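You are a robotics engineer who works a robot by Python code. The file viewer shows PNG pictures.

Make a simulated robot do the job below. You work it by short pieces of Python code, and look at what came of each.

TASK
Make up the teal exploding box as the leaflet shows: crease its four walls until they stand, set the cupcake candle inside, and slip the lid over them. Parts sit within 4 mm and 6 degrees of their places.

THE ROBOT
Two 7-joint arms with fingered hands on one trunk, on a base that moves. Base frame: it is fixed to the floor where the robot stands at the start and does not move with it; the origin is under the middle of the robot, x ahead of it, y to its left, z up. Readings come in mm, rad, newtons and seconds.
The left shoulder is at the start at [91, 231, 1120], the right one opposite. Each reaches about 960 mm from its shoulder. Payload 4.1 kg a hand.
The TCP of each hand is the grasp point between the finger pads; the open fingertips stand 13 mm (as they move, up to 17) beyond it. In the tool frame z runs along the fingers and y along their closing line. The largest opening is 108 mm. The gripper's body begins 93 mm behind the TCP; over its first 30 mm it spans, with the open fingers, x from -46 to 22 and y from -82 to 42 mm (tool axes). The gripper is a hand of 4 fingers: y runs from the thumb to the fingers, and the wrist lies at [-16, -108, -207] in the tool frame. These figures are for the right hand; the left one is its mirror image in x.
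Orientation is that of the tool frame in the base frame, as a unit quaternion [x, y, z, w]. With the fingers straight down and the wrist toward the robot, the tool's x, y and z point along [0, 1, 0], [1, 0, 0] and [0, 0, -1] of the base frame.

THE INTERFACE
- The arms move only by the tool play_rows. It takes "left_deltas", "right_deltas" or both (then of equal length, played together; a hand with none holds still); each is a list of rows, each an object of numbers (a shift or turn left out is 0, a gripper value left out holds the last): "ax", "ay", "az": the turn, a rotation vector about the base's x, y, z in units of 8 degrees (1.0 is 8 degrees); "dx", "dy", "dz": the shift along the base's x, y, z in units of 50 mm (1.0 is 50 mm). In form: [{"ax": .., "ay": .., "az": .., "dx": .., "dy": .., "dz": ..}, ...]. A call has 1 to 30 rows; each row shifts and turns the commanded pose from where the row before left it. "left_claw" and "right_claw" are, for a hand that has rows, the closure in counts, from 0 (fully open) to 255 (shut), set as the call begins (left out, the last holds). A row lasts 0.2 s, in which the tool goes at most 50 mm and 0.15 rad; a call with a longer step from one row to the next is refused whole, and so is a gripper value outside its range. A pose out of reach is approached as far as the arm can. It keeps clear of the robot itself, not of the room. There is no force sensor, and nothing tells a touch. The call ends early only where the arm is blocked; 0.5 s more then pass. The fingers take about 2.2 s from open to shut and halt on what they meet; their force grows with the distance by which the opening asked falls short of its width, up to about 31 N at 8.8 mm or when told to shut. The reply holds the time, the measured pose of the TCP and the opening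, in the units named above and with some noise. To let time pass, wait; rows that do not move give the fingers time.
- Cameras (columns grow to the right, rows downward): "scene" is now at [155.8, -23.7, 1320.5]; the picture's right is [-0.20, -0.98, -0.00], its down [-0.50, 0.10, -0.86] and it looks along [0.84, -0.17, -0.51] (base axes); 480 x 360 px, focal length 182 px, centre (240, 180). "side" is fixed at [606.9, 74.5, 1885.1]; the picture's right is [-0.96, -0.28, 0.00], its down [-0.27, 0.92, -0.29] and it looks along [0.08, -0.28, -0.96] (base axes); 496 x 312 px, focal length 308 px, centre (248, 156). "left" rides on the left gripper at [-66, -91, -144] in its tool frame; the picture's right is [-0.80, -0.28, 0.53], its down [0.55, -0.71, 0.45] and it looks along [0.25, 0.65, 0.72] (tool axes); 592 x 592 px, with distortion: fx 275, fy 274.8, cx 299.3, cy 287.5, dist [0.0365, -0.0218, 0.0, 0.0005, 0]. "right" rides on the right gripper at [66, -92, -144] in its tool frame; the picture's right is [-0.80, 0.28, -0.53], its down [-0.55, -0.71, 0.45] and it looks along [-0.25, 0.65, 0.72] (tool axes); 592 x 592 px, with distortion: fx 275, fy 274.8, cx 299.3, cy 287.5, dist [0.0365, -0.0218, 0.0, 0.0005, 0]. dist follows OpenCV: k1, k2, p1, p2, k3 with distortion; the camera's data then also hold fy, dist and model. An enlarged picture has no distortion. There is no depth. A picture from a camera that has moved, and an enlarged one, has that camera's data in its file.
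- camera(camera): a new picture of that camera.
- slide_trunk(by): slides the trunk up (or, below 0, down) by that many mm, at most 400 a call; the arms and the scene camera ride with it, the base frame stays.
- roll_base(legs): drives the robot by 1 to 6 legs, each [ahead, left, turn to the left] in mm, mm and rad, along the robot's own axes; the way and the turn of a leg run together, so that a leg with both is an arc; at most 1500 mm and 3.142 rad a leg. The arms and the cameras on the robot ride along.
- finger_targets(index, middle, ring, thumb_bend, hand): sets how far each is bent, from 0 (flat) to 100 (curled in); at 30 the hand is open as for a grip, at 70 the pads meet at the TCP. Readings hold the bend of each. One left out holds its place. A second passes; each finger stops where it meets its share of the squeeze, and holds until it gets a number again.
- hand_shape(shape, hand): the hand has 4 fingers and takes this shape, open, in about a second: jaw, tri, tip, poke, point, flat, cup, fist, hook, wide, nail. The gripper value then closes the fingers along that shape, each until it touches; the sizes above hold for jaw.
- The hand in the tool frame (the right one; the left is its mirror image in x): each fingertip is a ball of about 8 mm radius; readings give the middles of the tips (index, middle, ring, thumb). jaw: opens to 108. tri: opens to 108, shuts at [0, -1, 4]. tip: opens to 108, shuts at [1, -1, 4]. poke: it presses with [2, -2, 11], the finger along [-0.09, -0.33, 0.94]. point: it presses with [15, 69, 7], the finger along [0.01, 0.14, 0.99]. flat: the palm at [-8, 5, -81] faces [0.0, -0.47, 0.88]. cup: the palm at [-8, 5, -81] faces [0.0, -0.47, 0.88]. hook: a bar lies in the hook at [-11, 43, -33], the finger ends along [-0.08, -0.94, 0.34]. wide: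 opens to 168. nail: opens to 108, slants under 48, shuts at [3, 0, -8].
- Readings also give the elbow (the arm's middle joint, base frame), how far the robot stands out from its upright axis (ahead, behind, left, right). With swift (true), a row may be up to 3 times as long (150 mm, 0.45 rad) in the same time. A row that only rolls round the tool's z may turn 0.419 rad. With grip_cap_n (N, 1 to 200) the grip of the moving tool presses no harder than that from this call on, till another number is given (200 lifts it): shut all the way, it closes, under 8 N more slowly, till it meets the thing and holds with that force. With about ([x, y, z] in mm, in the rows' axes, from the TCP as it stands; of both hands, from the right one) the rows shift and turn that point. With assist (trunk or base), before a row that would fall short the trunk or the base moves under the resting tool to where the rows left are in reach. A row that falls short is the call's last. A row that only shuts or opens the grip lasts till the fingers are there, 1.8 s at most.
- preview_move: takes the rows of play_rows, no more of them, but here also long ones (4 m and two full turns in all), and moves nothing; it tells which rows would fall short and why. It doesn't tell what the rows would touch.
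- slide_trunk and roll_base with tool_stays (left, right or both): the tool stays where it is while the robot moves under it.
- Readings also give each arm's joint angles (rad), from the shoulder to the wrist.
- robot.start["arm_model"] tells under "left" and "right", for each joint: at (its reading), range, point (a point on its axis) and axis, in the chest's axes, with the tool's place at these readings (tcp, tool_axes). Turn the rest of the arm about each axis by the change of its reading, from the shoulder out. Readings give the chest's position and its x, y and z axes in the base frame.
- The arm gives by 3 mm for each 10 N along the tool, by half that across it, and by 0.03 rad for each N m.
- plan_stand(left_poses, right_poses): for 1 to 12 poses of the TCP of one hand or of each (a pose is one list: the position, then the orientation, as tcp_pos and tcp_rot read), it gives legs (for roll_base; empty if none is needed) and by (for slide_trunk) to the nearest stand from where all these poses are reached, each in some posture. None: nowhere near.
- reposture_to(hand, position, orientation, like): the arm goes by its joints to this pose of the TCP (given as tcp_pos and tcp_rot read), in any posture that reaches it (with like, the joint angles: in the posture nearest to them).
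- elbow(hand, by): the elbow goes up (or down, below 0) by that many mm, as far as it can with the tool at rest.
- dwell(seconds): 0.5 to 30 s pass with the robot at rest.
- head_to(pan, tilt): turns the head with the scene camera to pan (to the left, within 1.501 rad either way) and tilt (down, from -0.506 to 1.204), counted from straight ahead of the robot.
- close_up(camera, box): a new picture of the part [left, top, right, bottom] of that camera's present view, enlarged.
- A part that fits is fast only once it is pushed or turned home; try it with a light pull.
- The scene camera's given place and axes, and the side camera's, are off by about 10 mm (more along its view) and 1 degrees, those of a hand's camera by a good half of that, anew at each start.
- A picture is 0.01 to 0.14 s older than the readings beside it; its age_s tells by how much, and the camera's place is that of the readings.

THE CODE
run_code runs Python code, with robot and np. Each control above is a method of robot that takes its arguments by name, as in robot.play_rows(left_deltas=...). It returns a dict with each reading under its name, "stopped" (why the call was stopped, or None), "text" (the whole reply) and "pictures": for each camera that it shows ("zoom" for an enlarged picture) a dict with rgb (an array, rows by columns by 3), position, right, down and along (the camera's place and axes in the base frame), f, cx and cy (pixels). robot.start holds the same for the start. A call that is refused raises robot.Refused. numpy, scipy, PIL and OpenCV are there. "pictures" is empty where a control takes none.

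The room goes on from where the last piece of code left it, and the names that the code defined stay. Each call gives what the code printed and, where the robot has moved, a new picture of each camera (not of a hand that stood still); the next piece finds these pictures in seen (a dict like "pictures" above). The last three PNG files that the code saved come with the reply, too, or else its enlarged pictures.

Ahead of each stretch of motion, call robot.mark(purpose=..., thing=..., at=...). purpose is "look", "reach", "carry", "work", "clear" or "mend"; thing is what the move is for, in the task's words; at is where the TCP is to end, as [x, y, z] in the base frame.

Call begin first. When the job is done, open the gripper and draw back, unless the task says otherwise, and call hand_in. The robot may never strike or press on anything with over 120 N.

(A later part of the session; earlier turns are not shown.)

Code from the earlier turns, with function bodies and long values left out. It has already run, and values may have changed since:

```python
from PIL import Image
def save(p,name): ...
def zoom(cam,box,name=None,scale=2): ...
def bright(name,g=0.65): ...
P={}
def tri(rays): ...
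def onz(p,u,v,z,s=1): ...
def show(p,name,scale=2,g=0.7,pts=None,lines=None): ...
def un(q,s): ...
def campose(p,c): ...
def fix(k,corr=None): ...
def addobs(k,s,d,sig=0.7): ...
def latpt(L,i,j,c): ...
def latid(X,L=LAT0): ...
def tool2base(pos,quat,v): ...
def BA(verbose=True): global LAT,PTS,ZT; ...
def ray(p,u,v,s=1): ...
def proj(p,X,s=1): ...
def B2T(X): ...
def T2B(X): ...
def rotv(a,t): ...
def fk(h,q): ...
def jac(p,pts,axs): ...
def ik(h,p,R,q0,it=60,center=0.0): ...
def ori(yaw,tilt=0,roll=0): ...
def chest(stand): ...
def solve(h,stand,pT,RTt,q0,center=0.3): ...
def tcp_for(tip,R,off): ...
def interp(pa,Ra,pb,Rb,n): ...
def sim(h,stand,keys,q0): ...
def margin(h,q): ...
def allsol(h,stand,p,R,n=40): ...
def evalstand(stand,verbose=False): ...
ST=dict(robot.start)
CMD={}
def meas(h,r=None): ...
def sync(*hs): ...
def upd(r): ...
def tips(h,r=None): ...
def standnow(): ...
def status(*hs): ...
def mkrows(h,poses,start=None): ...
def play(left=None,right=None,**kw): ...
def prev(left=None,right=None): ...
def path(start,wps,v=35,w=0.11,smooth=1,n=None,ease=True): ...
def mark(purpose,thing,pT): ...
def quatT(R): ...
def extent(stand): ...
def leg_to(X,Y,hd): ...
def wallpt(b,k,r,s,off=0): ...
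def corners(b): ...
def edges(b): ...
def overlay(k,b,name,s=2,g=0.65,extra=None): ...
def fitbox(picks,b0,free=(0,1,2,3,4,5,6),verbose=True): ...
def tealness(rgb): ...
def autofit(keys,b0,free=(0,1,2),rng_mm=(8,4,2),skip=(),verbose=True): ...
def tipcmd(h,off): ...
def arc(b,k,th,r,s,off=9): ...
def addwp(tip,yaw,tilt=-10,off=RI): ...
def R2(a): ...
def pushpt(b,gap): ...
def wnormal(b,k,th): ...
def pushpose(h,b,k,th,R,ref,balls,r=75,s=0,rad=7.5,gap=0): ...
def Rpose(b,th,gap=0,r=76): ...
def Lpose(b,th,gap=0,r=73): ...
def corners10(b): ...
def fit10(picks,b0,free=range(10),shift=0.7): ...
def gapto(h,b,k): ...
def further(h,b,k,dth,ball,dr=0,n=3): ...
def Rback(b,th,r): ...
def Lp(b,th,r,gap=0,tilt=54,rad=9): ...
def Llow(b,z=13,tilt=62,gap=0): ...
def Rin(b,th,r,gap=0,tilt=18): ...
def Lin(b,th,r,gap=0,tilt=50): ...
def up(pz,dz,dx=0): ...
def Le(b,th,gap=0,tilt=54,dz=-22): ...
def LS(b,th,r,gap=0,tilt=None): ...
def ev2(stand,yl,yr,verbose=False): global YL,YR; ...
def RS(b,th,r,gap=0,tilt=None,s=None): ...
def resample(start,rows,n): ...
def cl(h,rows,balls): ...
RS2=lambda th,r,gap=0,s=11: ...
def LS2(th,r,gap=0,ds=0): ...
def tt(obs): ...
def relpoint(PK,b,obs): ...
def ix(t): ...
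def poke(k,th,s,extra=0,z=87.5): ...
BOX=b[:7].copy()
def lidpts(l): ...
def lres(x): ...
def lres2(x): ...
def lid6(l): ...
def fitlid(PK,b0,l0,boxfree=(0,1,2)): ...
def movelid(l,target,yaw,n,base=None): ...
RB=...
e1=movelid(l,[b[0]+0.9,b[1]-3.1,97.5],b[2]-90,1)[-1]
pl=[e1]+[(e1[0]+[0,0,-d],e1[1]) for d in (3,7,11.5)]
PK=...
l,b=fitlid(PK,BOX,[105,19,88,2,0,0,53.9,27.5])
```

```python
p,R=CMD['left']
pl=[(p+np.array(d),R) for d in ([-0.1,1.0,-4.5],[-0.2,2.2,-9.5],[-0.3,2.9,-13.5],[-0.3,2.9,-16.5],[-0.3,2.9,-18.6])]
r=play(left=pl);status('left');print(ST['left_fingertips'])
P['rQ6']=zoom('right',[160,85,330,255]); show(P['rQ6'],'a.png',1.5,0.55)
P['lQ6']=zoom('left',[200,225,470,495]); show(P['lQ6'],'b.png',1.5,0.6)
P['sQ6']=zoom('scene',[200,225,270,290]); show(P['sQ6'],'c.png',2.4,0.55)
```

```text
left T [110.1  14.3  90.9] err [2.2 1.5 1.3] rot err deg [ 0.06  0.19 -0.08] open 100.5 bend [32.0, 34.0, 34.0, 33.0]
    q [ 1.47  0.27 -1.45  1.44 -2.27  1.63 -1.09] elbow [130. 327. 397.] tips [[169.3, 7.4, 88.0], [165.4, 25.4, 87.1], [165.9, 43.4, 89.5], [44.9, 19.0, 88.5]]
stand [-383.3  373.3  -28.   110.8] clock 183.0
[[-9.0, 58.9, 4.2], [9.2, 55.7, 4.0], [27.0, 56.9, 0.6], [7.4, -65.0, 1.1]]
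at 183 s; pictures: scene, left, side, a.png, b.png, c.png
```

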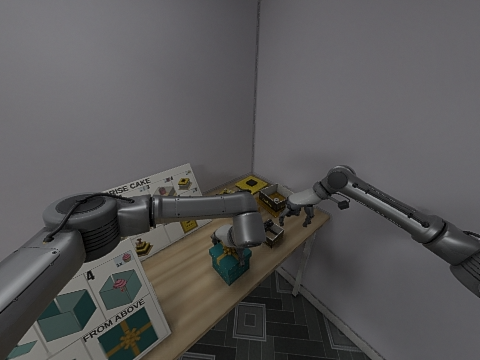

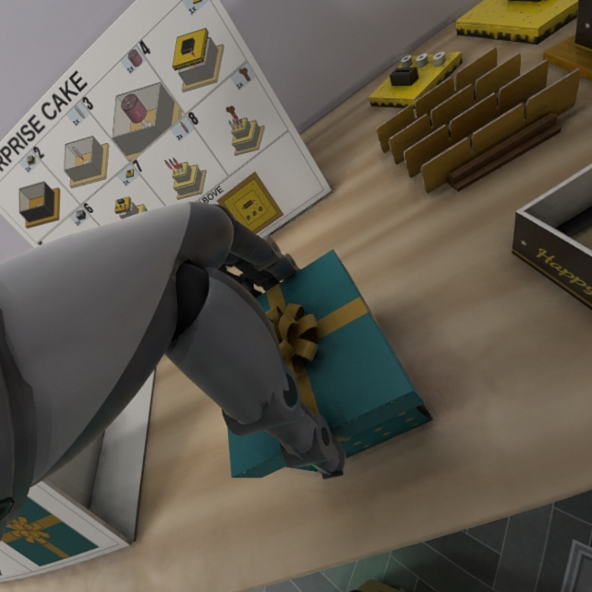

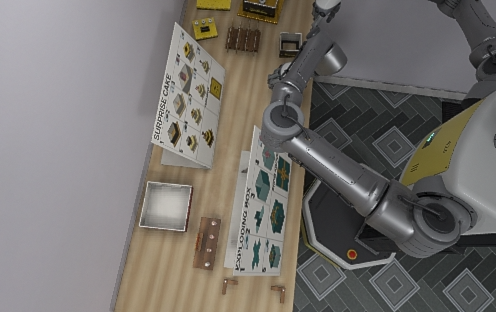

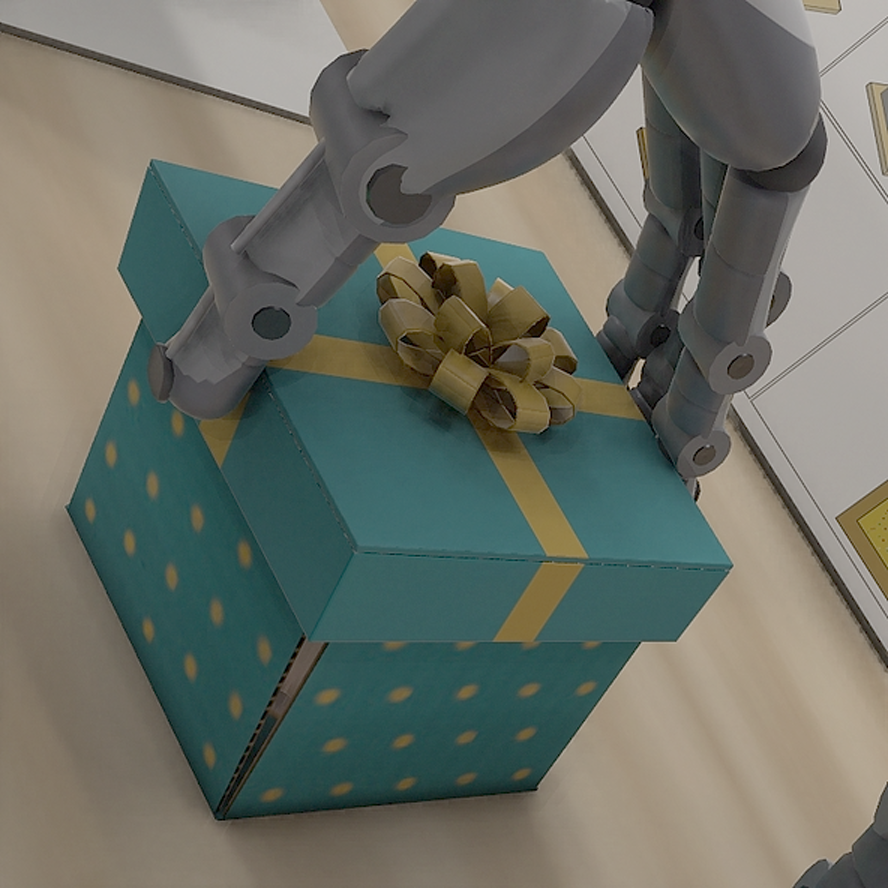

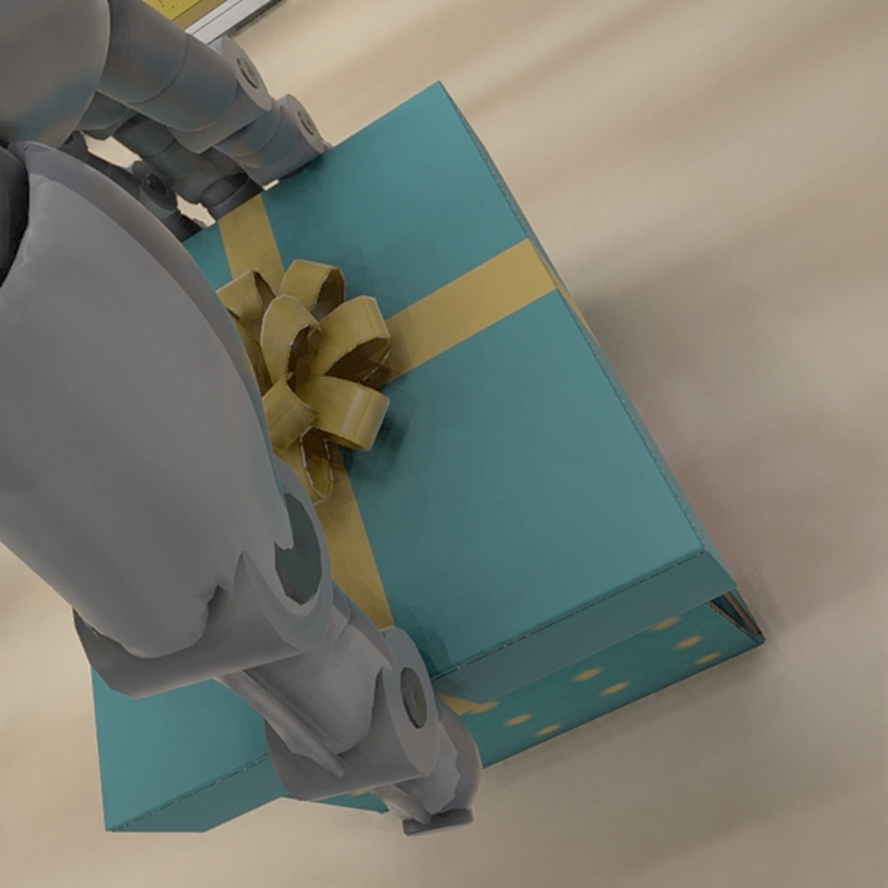

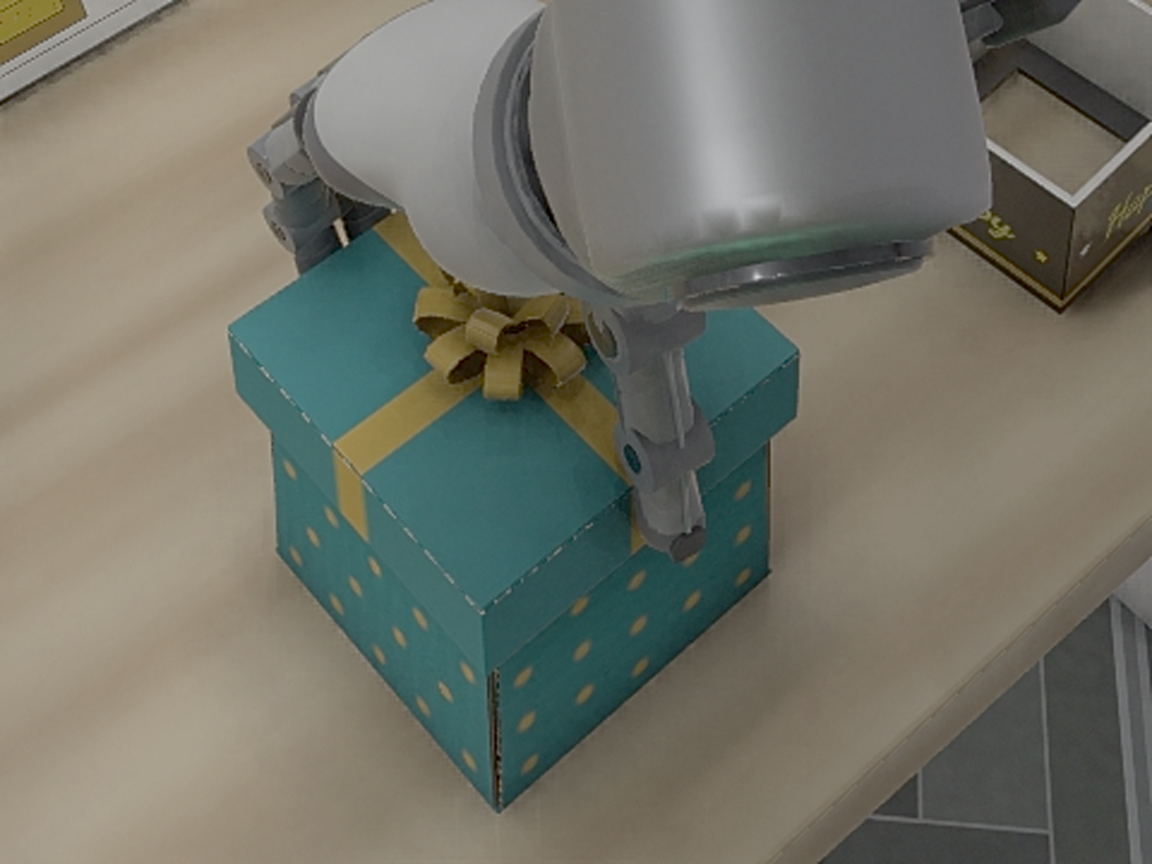

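```python
PK=[('rQ6',1.5,{'--':(356,551),'+-':(732,567),'++':(543,252),'-+':(152,159),'b--':(310,641),'b+-':(677,641),'b-+':(118,268),'HM':(66,508),'MB':(219,820),'BF':(537,790)}),
('lQ6',1.5,{'+-':(440,80),'--':(706,548),'b--':(737,587),'-+':(106,830),'b-+':(204,832),'MB':(765,642)}),
('sQ6',2.4,{'++':(228,328),'-+':(483,613),'--':(800,352),'b++':(236,393),'b-+':(486,677),'b--':(797,416),'HM':(499,813),'FH':(276,551),'MB':(771,573)})]
l,b=fitlid(PK,BOX,[105,21,69,2,0,0,53.9,27.5])
```

```text
lid [105.   21.5  69.9   2.    0.3   0.1  53.8  27.2] box [103.8  21.4  92.1  92.1  91.   88.3  89.9] shifts [-0.4  1.5 -1.   1.6  0.8  0. ]
  res [ 0.2 -0.4  0.4  0.   0.1  0.1 -0.2  0.2 -0.1  0.1 -0.1 -0.   0.1 -0.   1.3  1.4 -0.4 -0.3 -1.5 -0.1 -0.1  0.3  0.1  0.   0.1 -0.2  0.3  0.4 -0.1  0.1 -0.8
 -0.4 -0.1 -0.1 -0.2 -0.6  0.  -0.1  0.1  0.  -0.1  0.  -0.1  0.4  0.6 -0.6  2.4  0.4 -0.5  0.4 -0.1 -0.3 -0.2  0.8 -0.5  0.8  0.4  0. ]
   H (gap, height in lid) [(np.float64(6.0), np.float64(24.8)), (np.float64(6.1), np.float64(24.7))]
   M (gap, height in lid) [(np.float64(2.9), np.float64(24.8)), (np.float64(3.0), np.float64(25.3))]
   B (gap, height in lid) [(np.float64(-0.2), np.float64(25.3)), (np.float64(-0.1), np.float64(25.4))]
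   F (gap, height in lid) [(np.float64(3.6), np.float64(25.4)), (np.float64(3.7), np.float64(24.8))]
at 183 s; pictures: none, as the robot has not moved
```

```python
p,R=CMD['left']
pl=path(CMD['left'],[(p+[0,0,70],R),(p+[-25,25,130],R),(p+[-75,95,175],R)],v=32)
r=prev(pl,None)
mark('clear','lid',pl[-1][0])
r=play(left=[CMD['left']],left_claw=55);print(ST['left_opening'],ST['left_fingertips'])
if ST['left_opening']>122:
    r=play(left=pl)
status()
P['rQ7']=zoom('right',[160,85,330,255]); show(P['rQ7'],'a.png',1.5,0.55)
P['sQ7']=zoom('scene',[200,225,270,290]); show(P['sQ7'],'c.png',2.4,0.55)
P['dQ7']=zoom('side',[255,62,318,114]); show(P['dQ7'],'b.png',2,0.65)
```

```text
every row is in reach
132.9 [[-9.5, 72.9, -3.6], [9.7, 73.7, -3.0], [27.5, 74.3, -7.1], [8.7, -73.0, -4.3]]
left T [ 34.3 108.4 265.4] err [1.5 0.6 0.8] rot err deg [-0.03  0.12  0.08] open 132.8 bend [25.0, 24.0, 23.0, 0.0]
    q [ 1.88  0.5  -1.47  1.91 -1.81  1.73 -0.82] elbow [132. 368. 572.] tips [[107.5, 102.2, 270.6], [107.5, 121.3, 268.9], [107.3, 139.3, 271.9], [-39.0, 114.2, 268.1]]
right T [  13.7 -206.5  150.6] err [ 2.5 -1.2  1. ] rot err deg [-0.19  0.25  0.04] open 69.6 bend [45.0, 100.0, 100.0, 44.0]
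    q [ 0.63  1.1  -0.45  1.81  1.66 -1.23 -0.6 ] elbow [-406. -243.  308.] tips [[40.0, -172.5, 148.4], [13.2, -220.1, 211.6], [20.2, -236.0, 217.4], [-15.3, -236.4, 145.6]]
stand [-383.2  373.3  -28.   107.9] clock 187.2
at 187 s; pictures: scene, left, side, a.png, c.png, b.png
```

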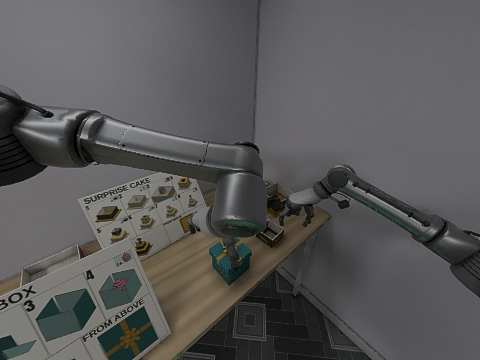

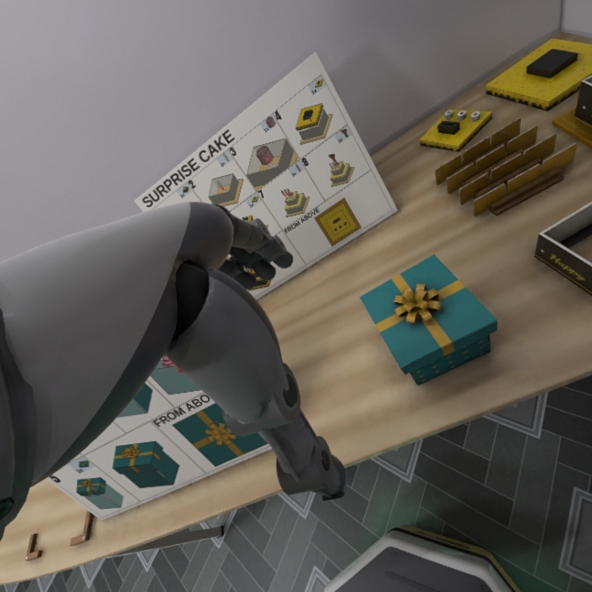

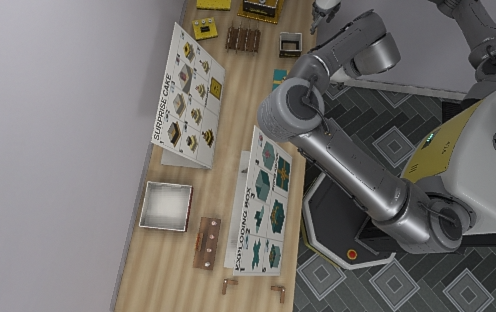

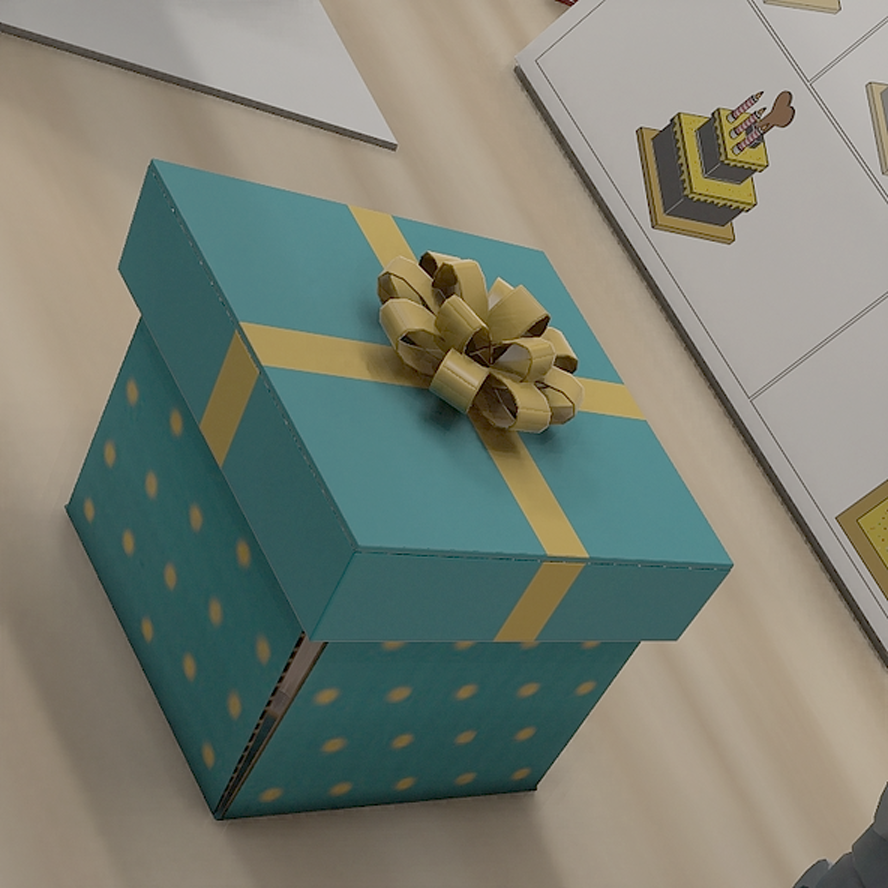

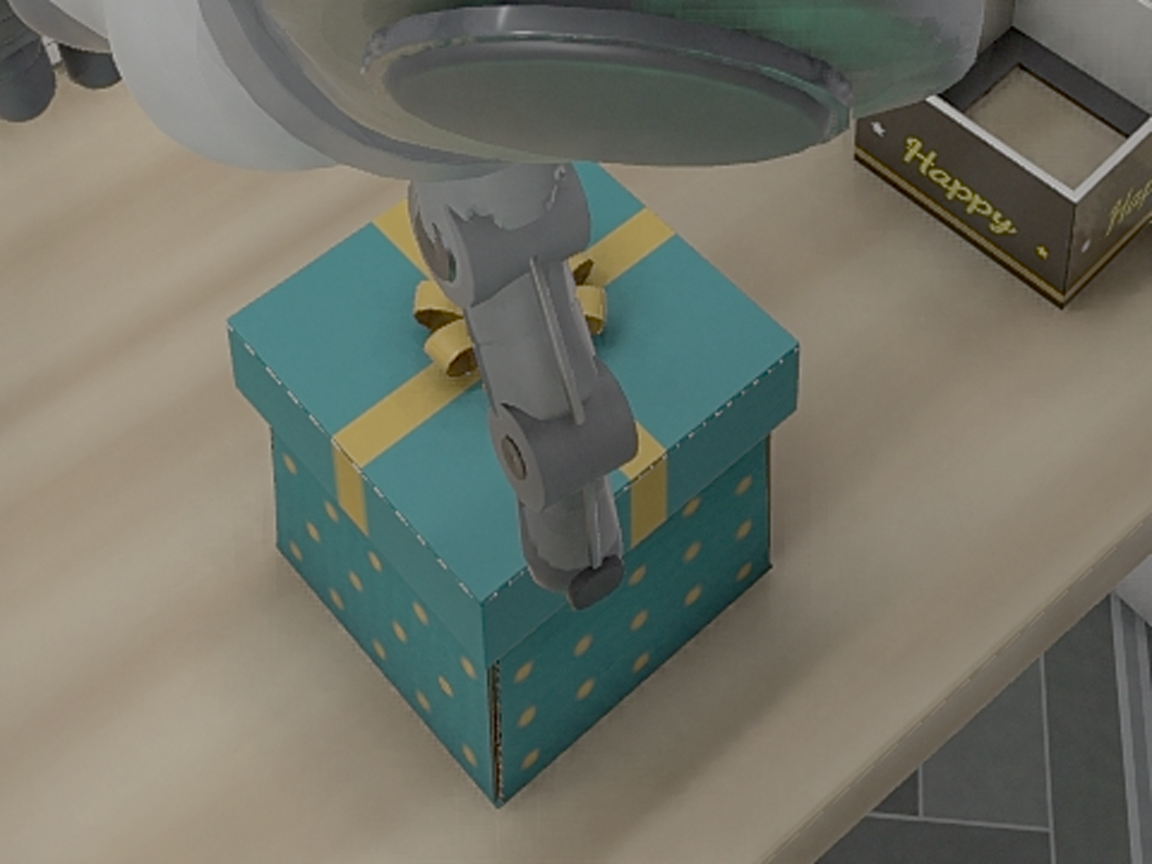

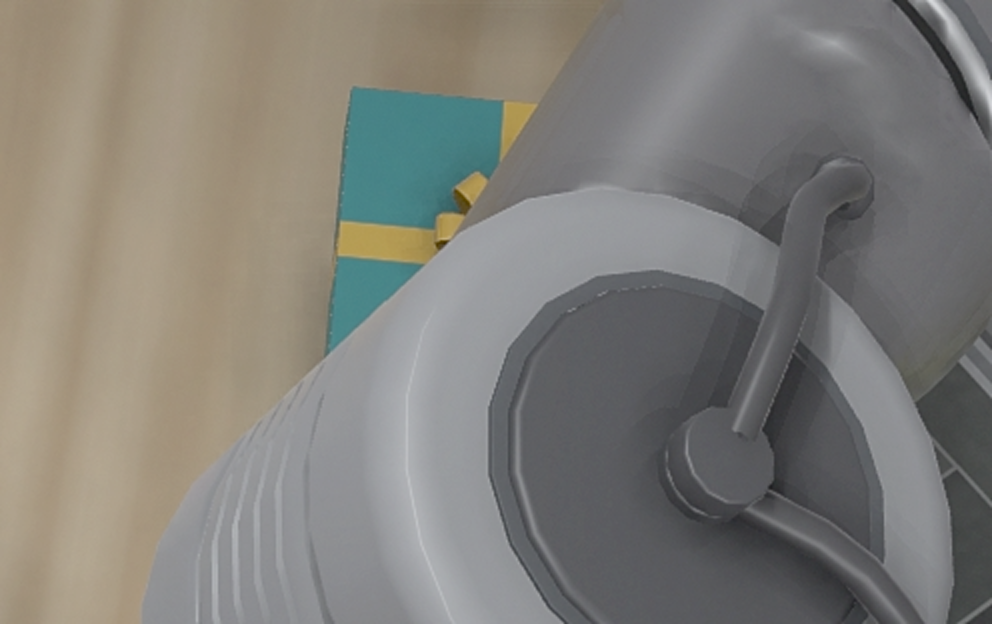

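```python
PK=[('rQ7',1.5,{'--':(357,550),'+-':(733,566),'++':(543,251),'-+':(152,158),'b--':(310,640),'b+-':(678,640),'b-+':(118,267),'HM':(65,508),'MB':(218,820),'BF':(537,790)}),
('sQ7',2.4,{'++':(227,321),'-+':(482,603),'--':(800,346),'b++':(235,386),'b-+':(486,668),'b--':(797,410),'HM':(499,808),'FH':(276,547),'MB':(772,567)})]
l,b=fitlid(PK,BOX,[105,21,69,2,0,0,53.9,27.5])
print('lid offset',(l[:2]-b[:2]).round(1),'yaw diff',round(l[3]-(b[2]-90),1))
a=robot.start['pictures']['side']['rgb'][:, 100:330];c=robot.camera(camera='side')['pictures']['side']['rgb'][:,100:330]
Image.fromarray(np.hstack([a,c])).resize((460*3,312*3),Image.BICUBIC).save('a.png')
P['lQ8']=zoom('left',[345,240,510,405]); show(P['lQ8'],'b.png',1.5,0.6)
```

```text
lid [105.   22.4  70.7   2.1   0.5   0.   53.8  27. ] box [104.2  22.7  92.3  92.1  91.   88.3  89.9] shifts [-0.7  0.5  0.3  0.5]
  res [ 0.1 -0.2  0.1  0.1  0.1 -0.  -0.3  0.2 -0.   0.2 -0.3 -0.1  0.1 -0.1  1.5  1.6  0.  -0.2 -1.5 -0.3 -0.1 -0.2  0.  -0.1  0.1 -0.4  0.1 -0.  -0.1  0.3 -0.1
  0.1  0.1 -0.5  1.5  0.4 -1.4  0.5 -0.1 -0.5 -0.4  0.3  0.2  0.2]
   H (gap, height in lid) [(np.float64(5.4), np.float64(23.9)), (np.float64(5.7), np.float64(23.8))]
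   M (gap, height in lid) [(np.float64(3.3), np.float64(23.9)), (np.float64(3.6), np.float64(24.6))]
   B (gap, height in lid) [(np.float64(0.2), np.float64(24.6)), (np.float64(0.5), np.float64(24.7))]
   F (gap, height in lid) [(np.float64(3.0), np.float64(24.7)), (np.float64(3.3), np.float64(23.9))]
lid offset [ 0.8 -0.3] yaw diff -0.2
at 187 s; pictures: a.png, b.png
```

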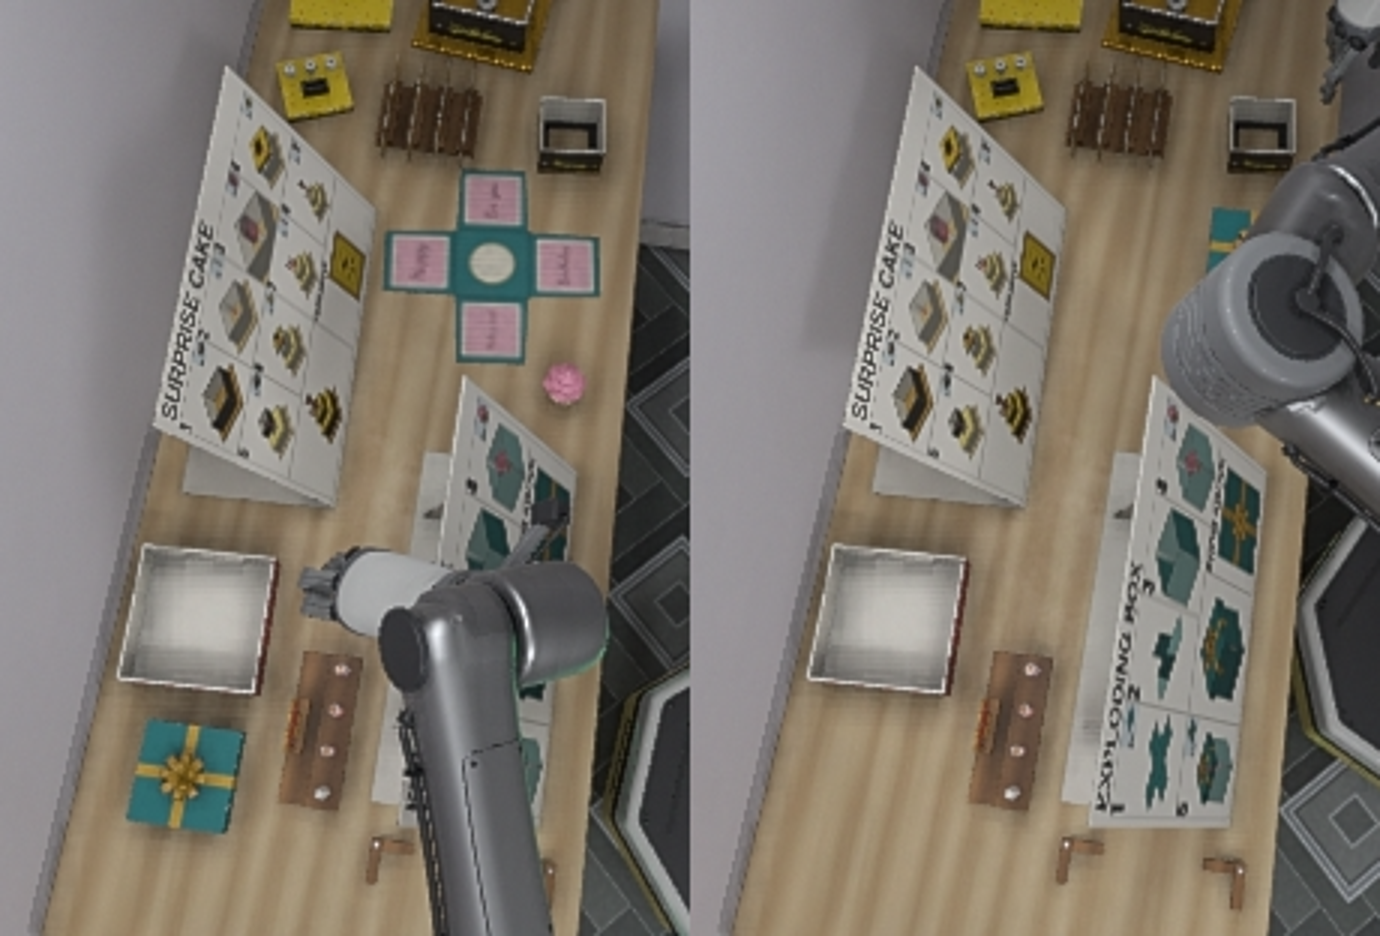

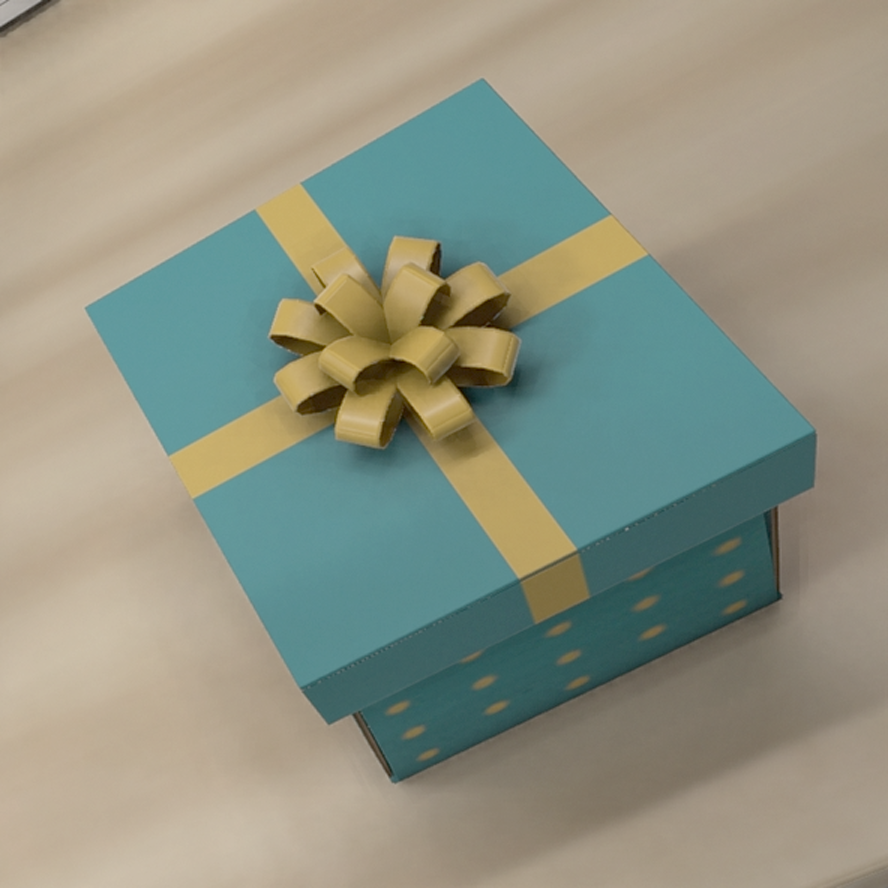

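Request:
hand_in()

```text
Handed in.
```

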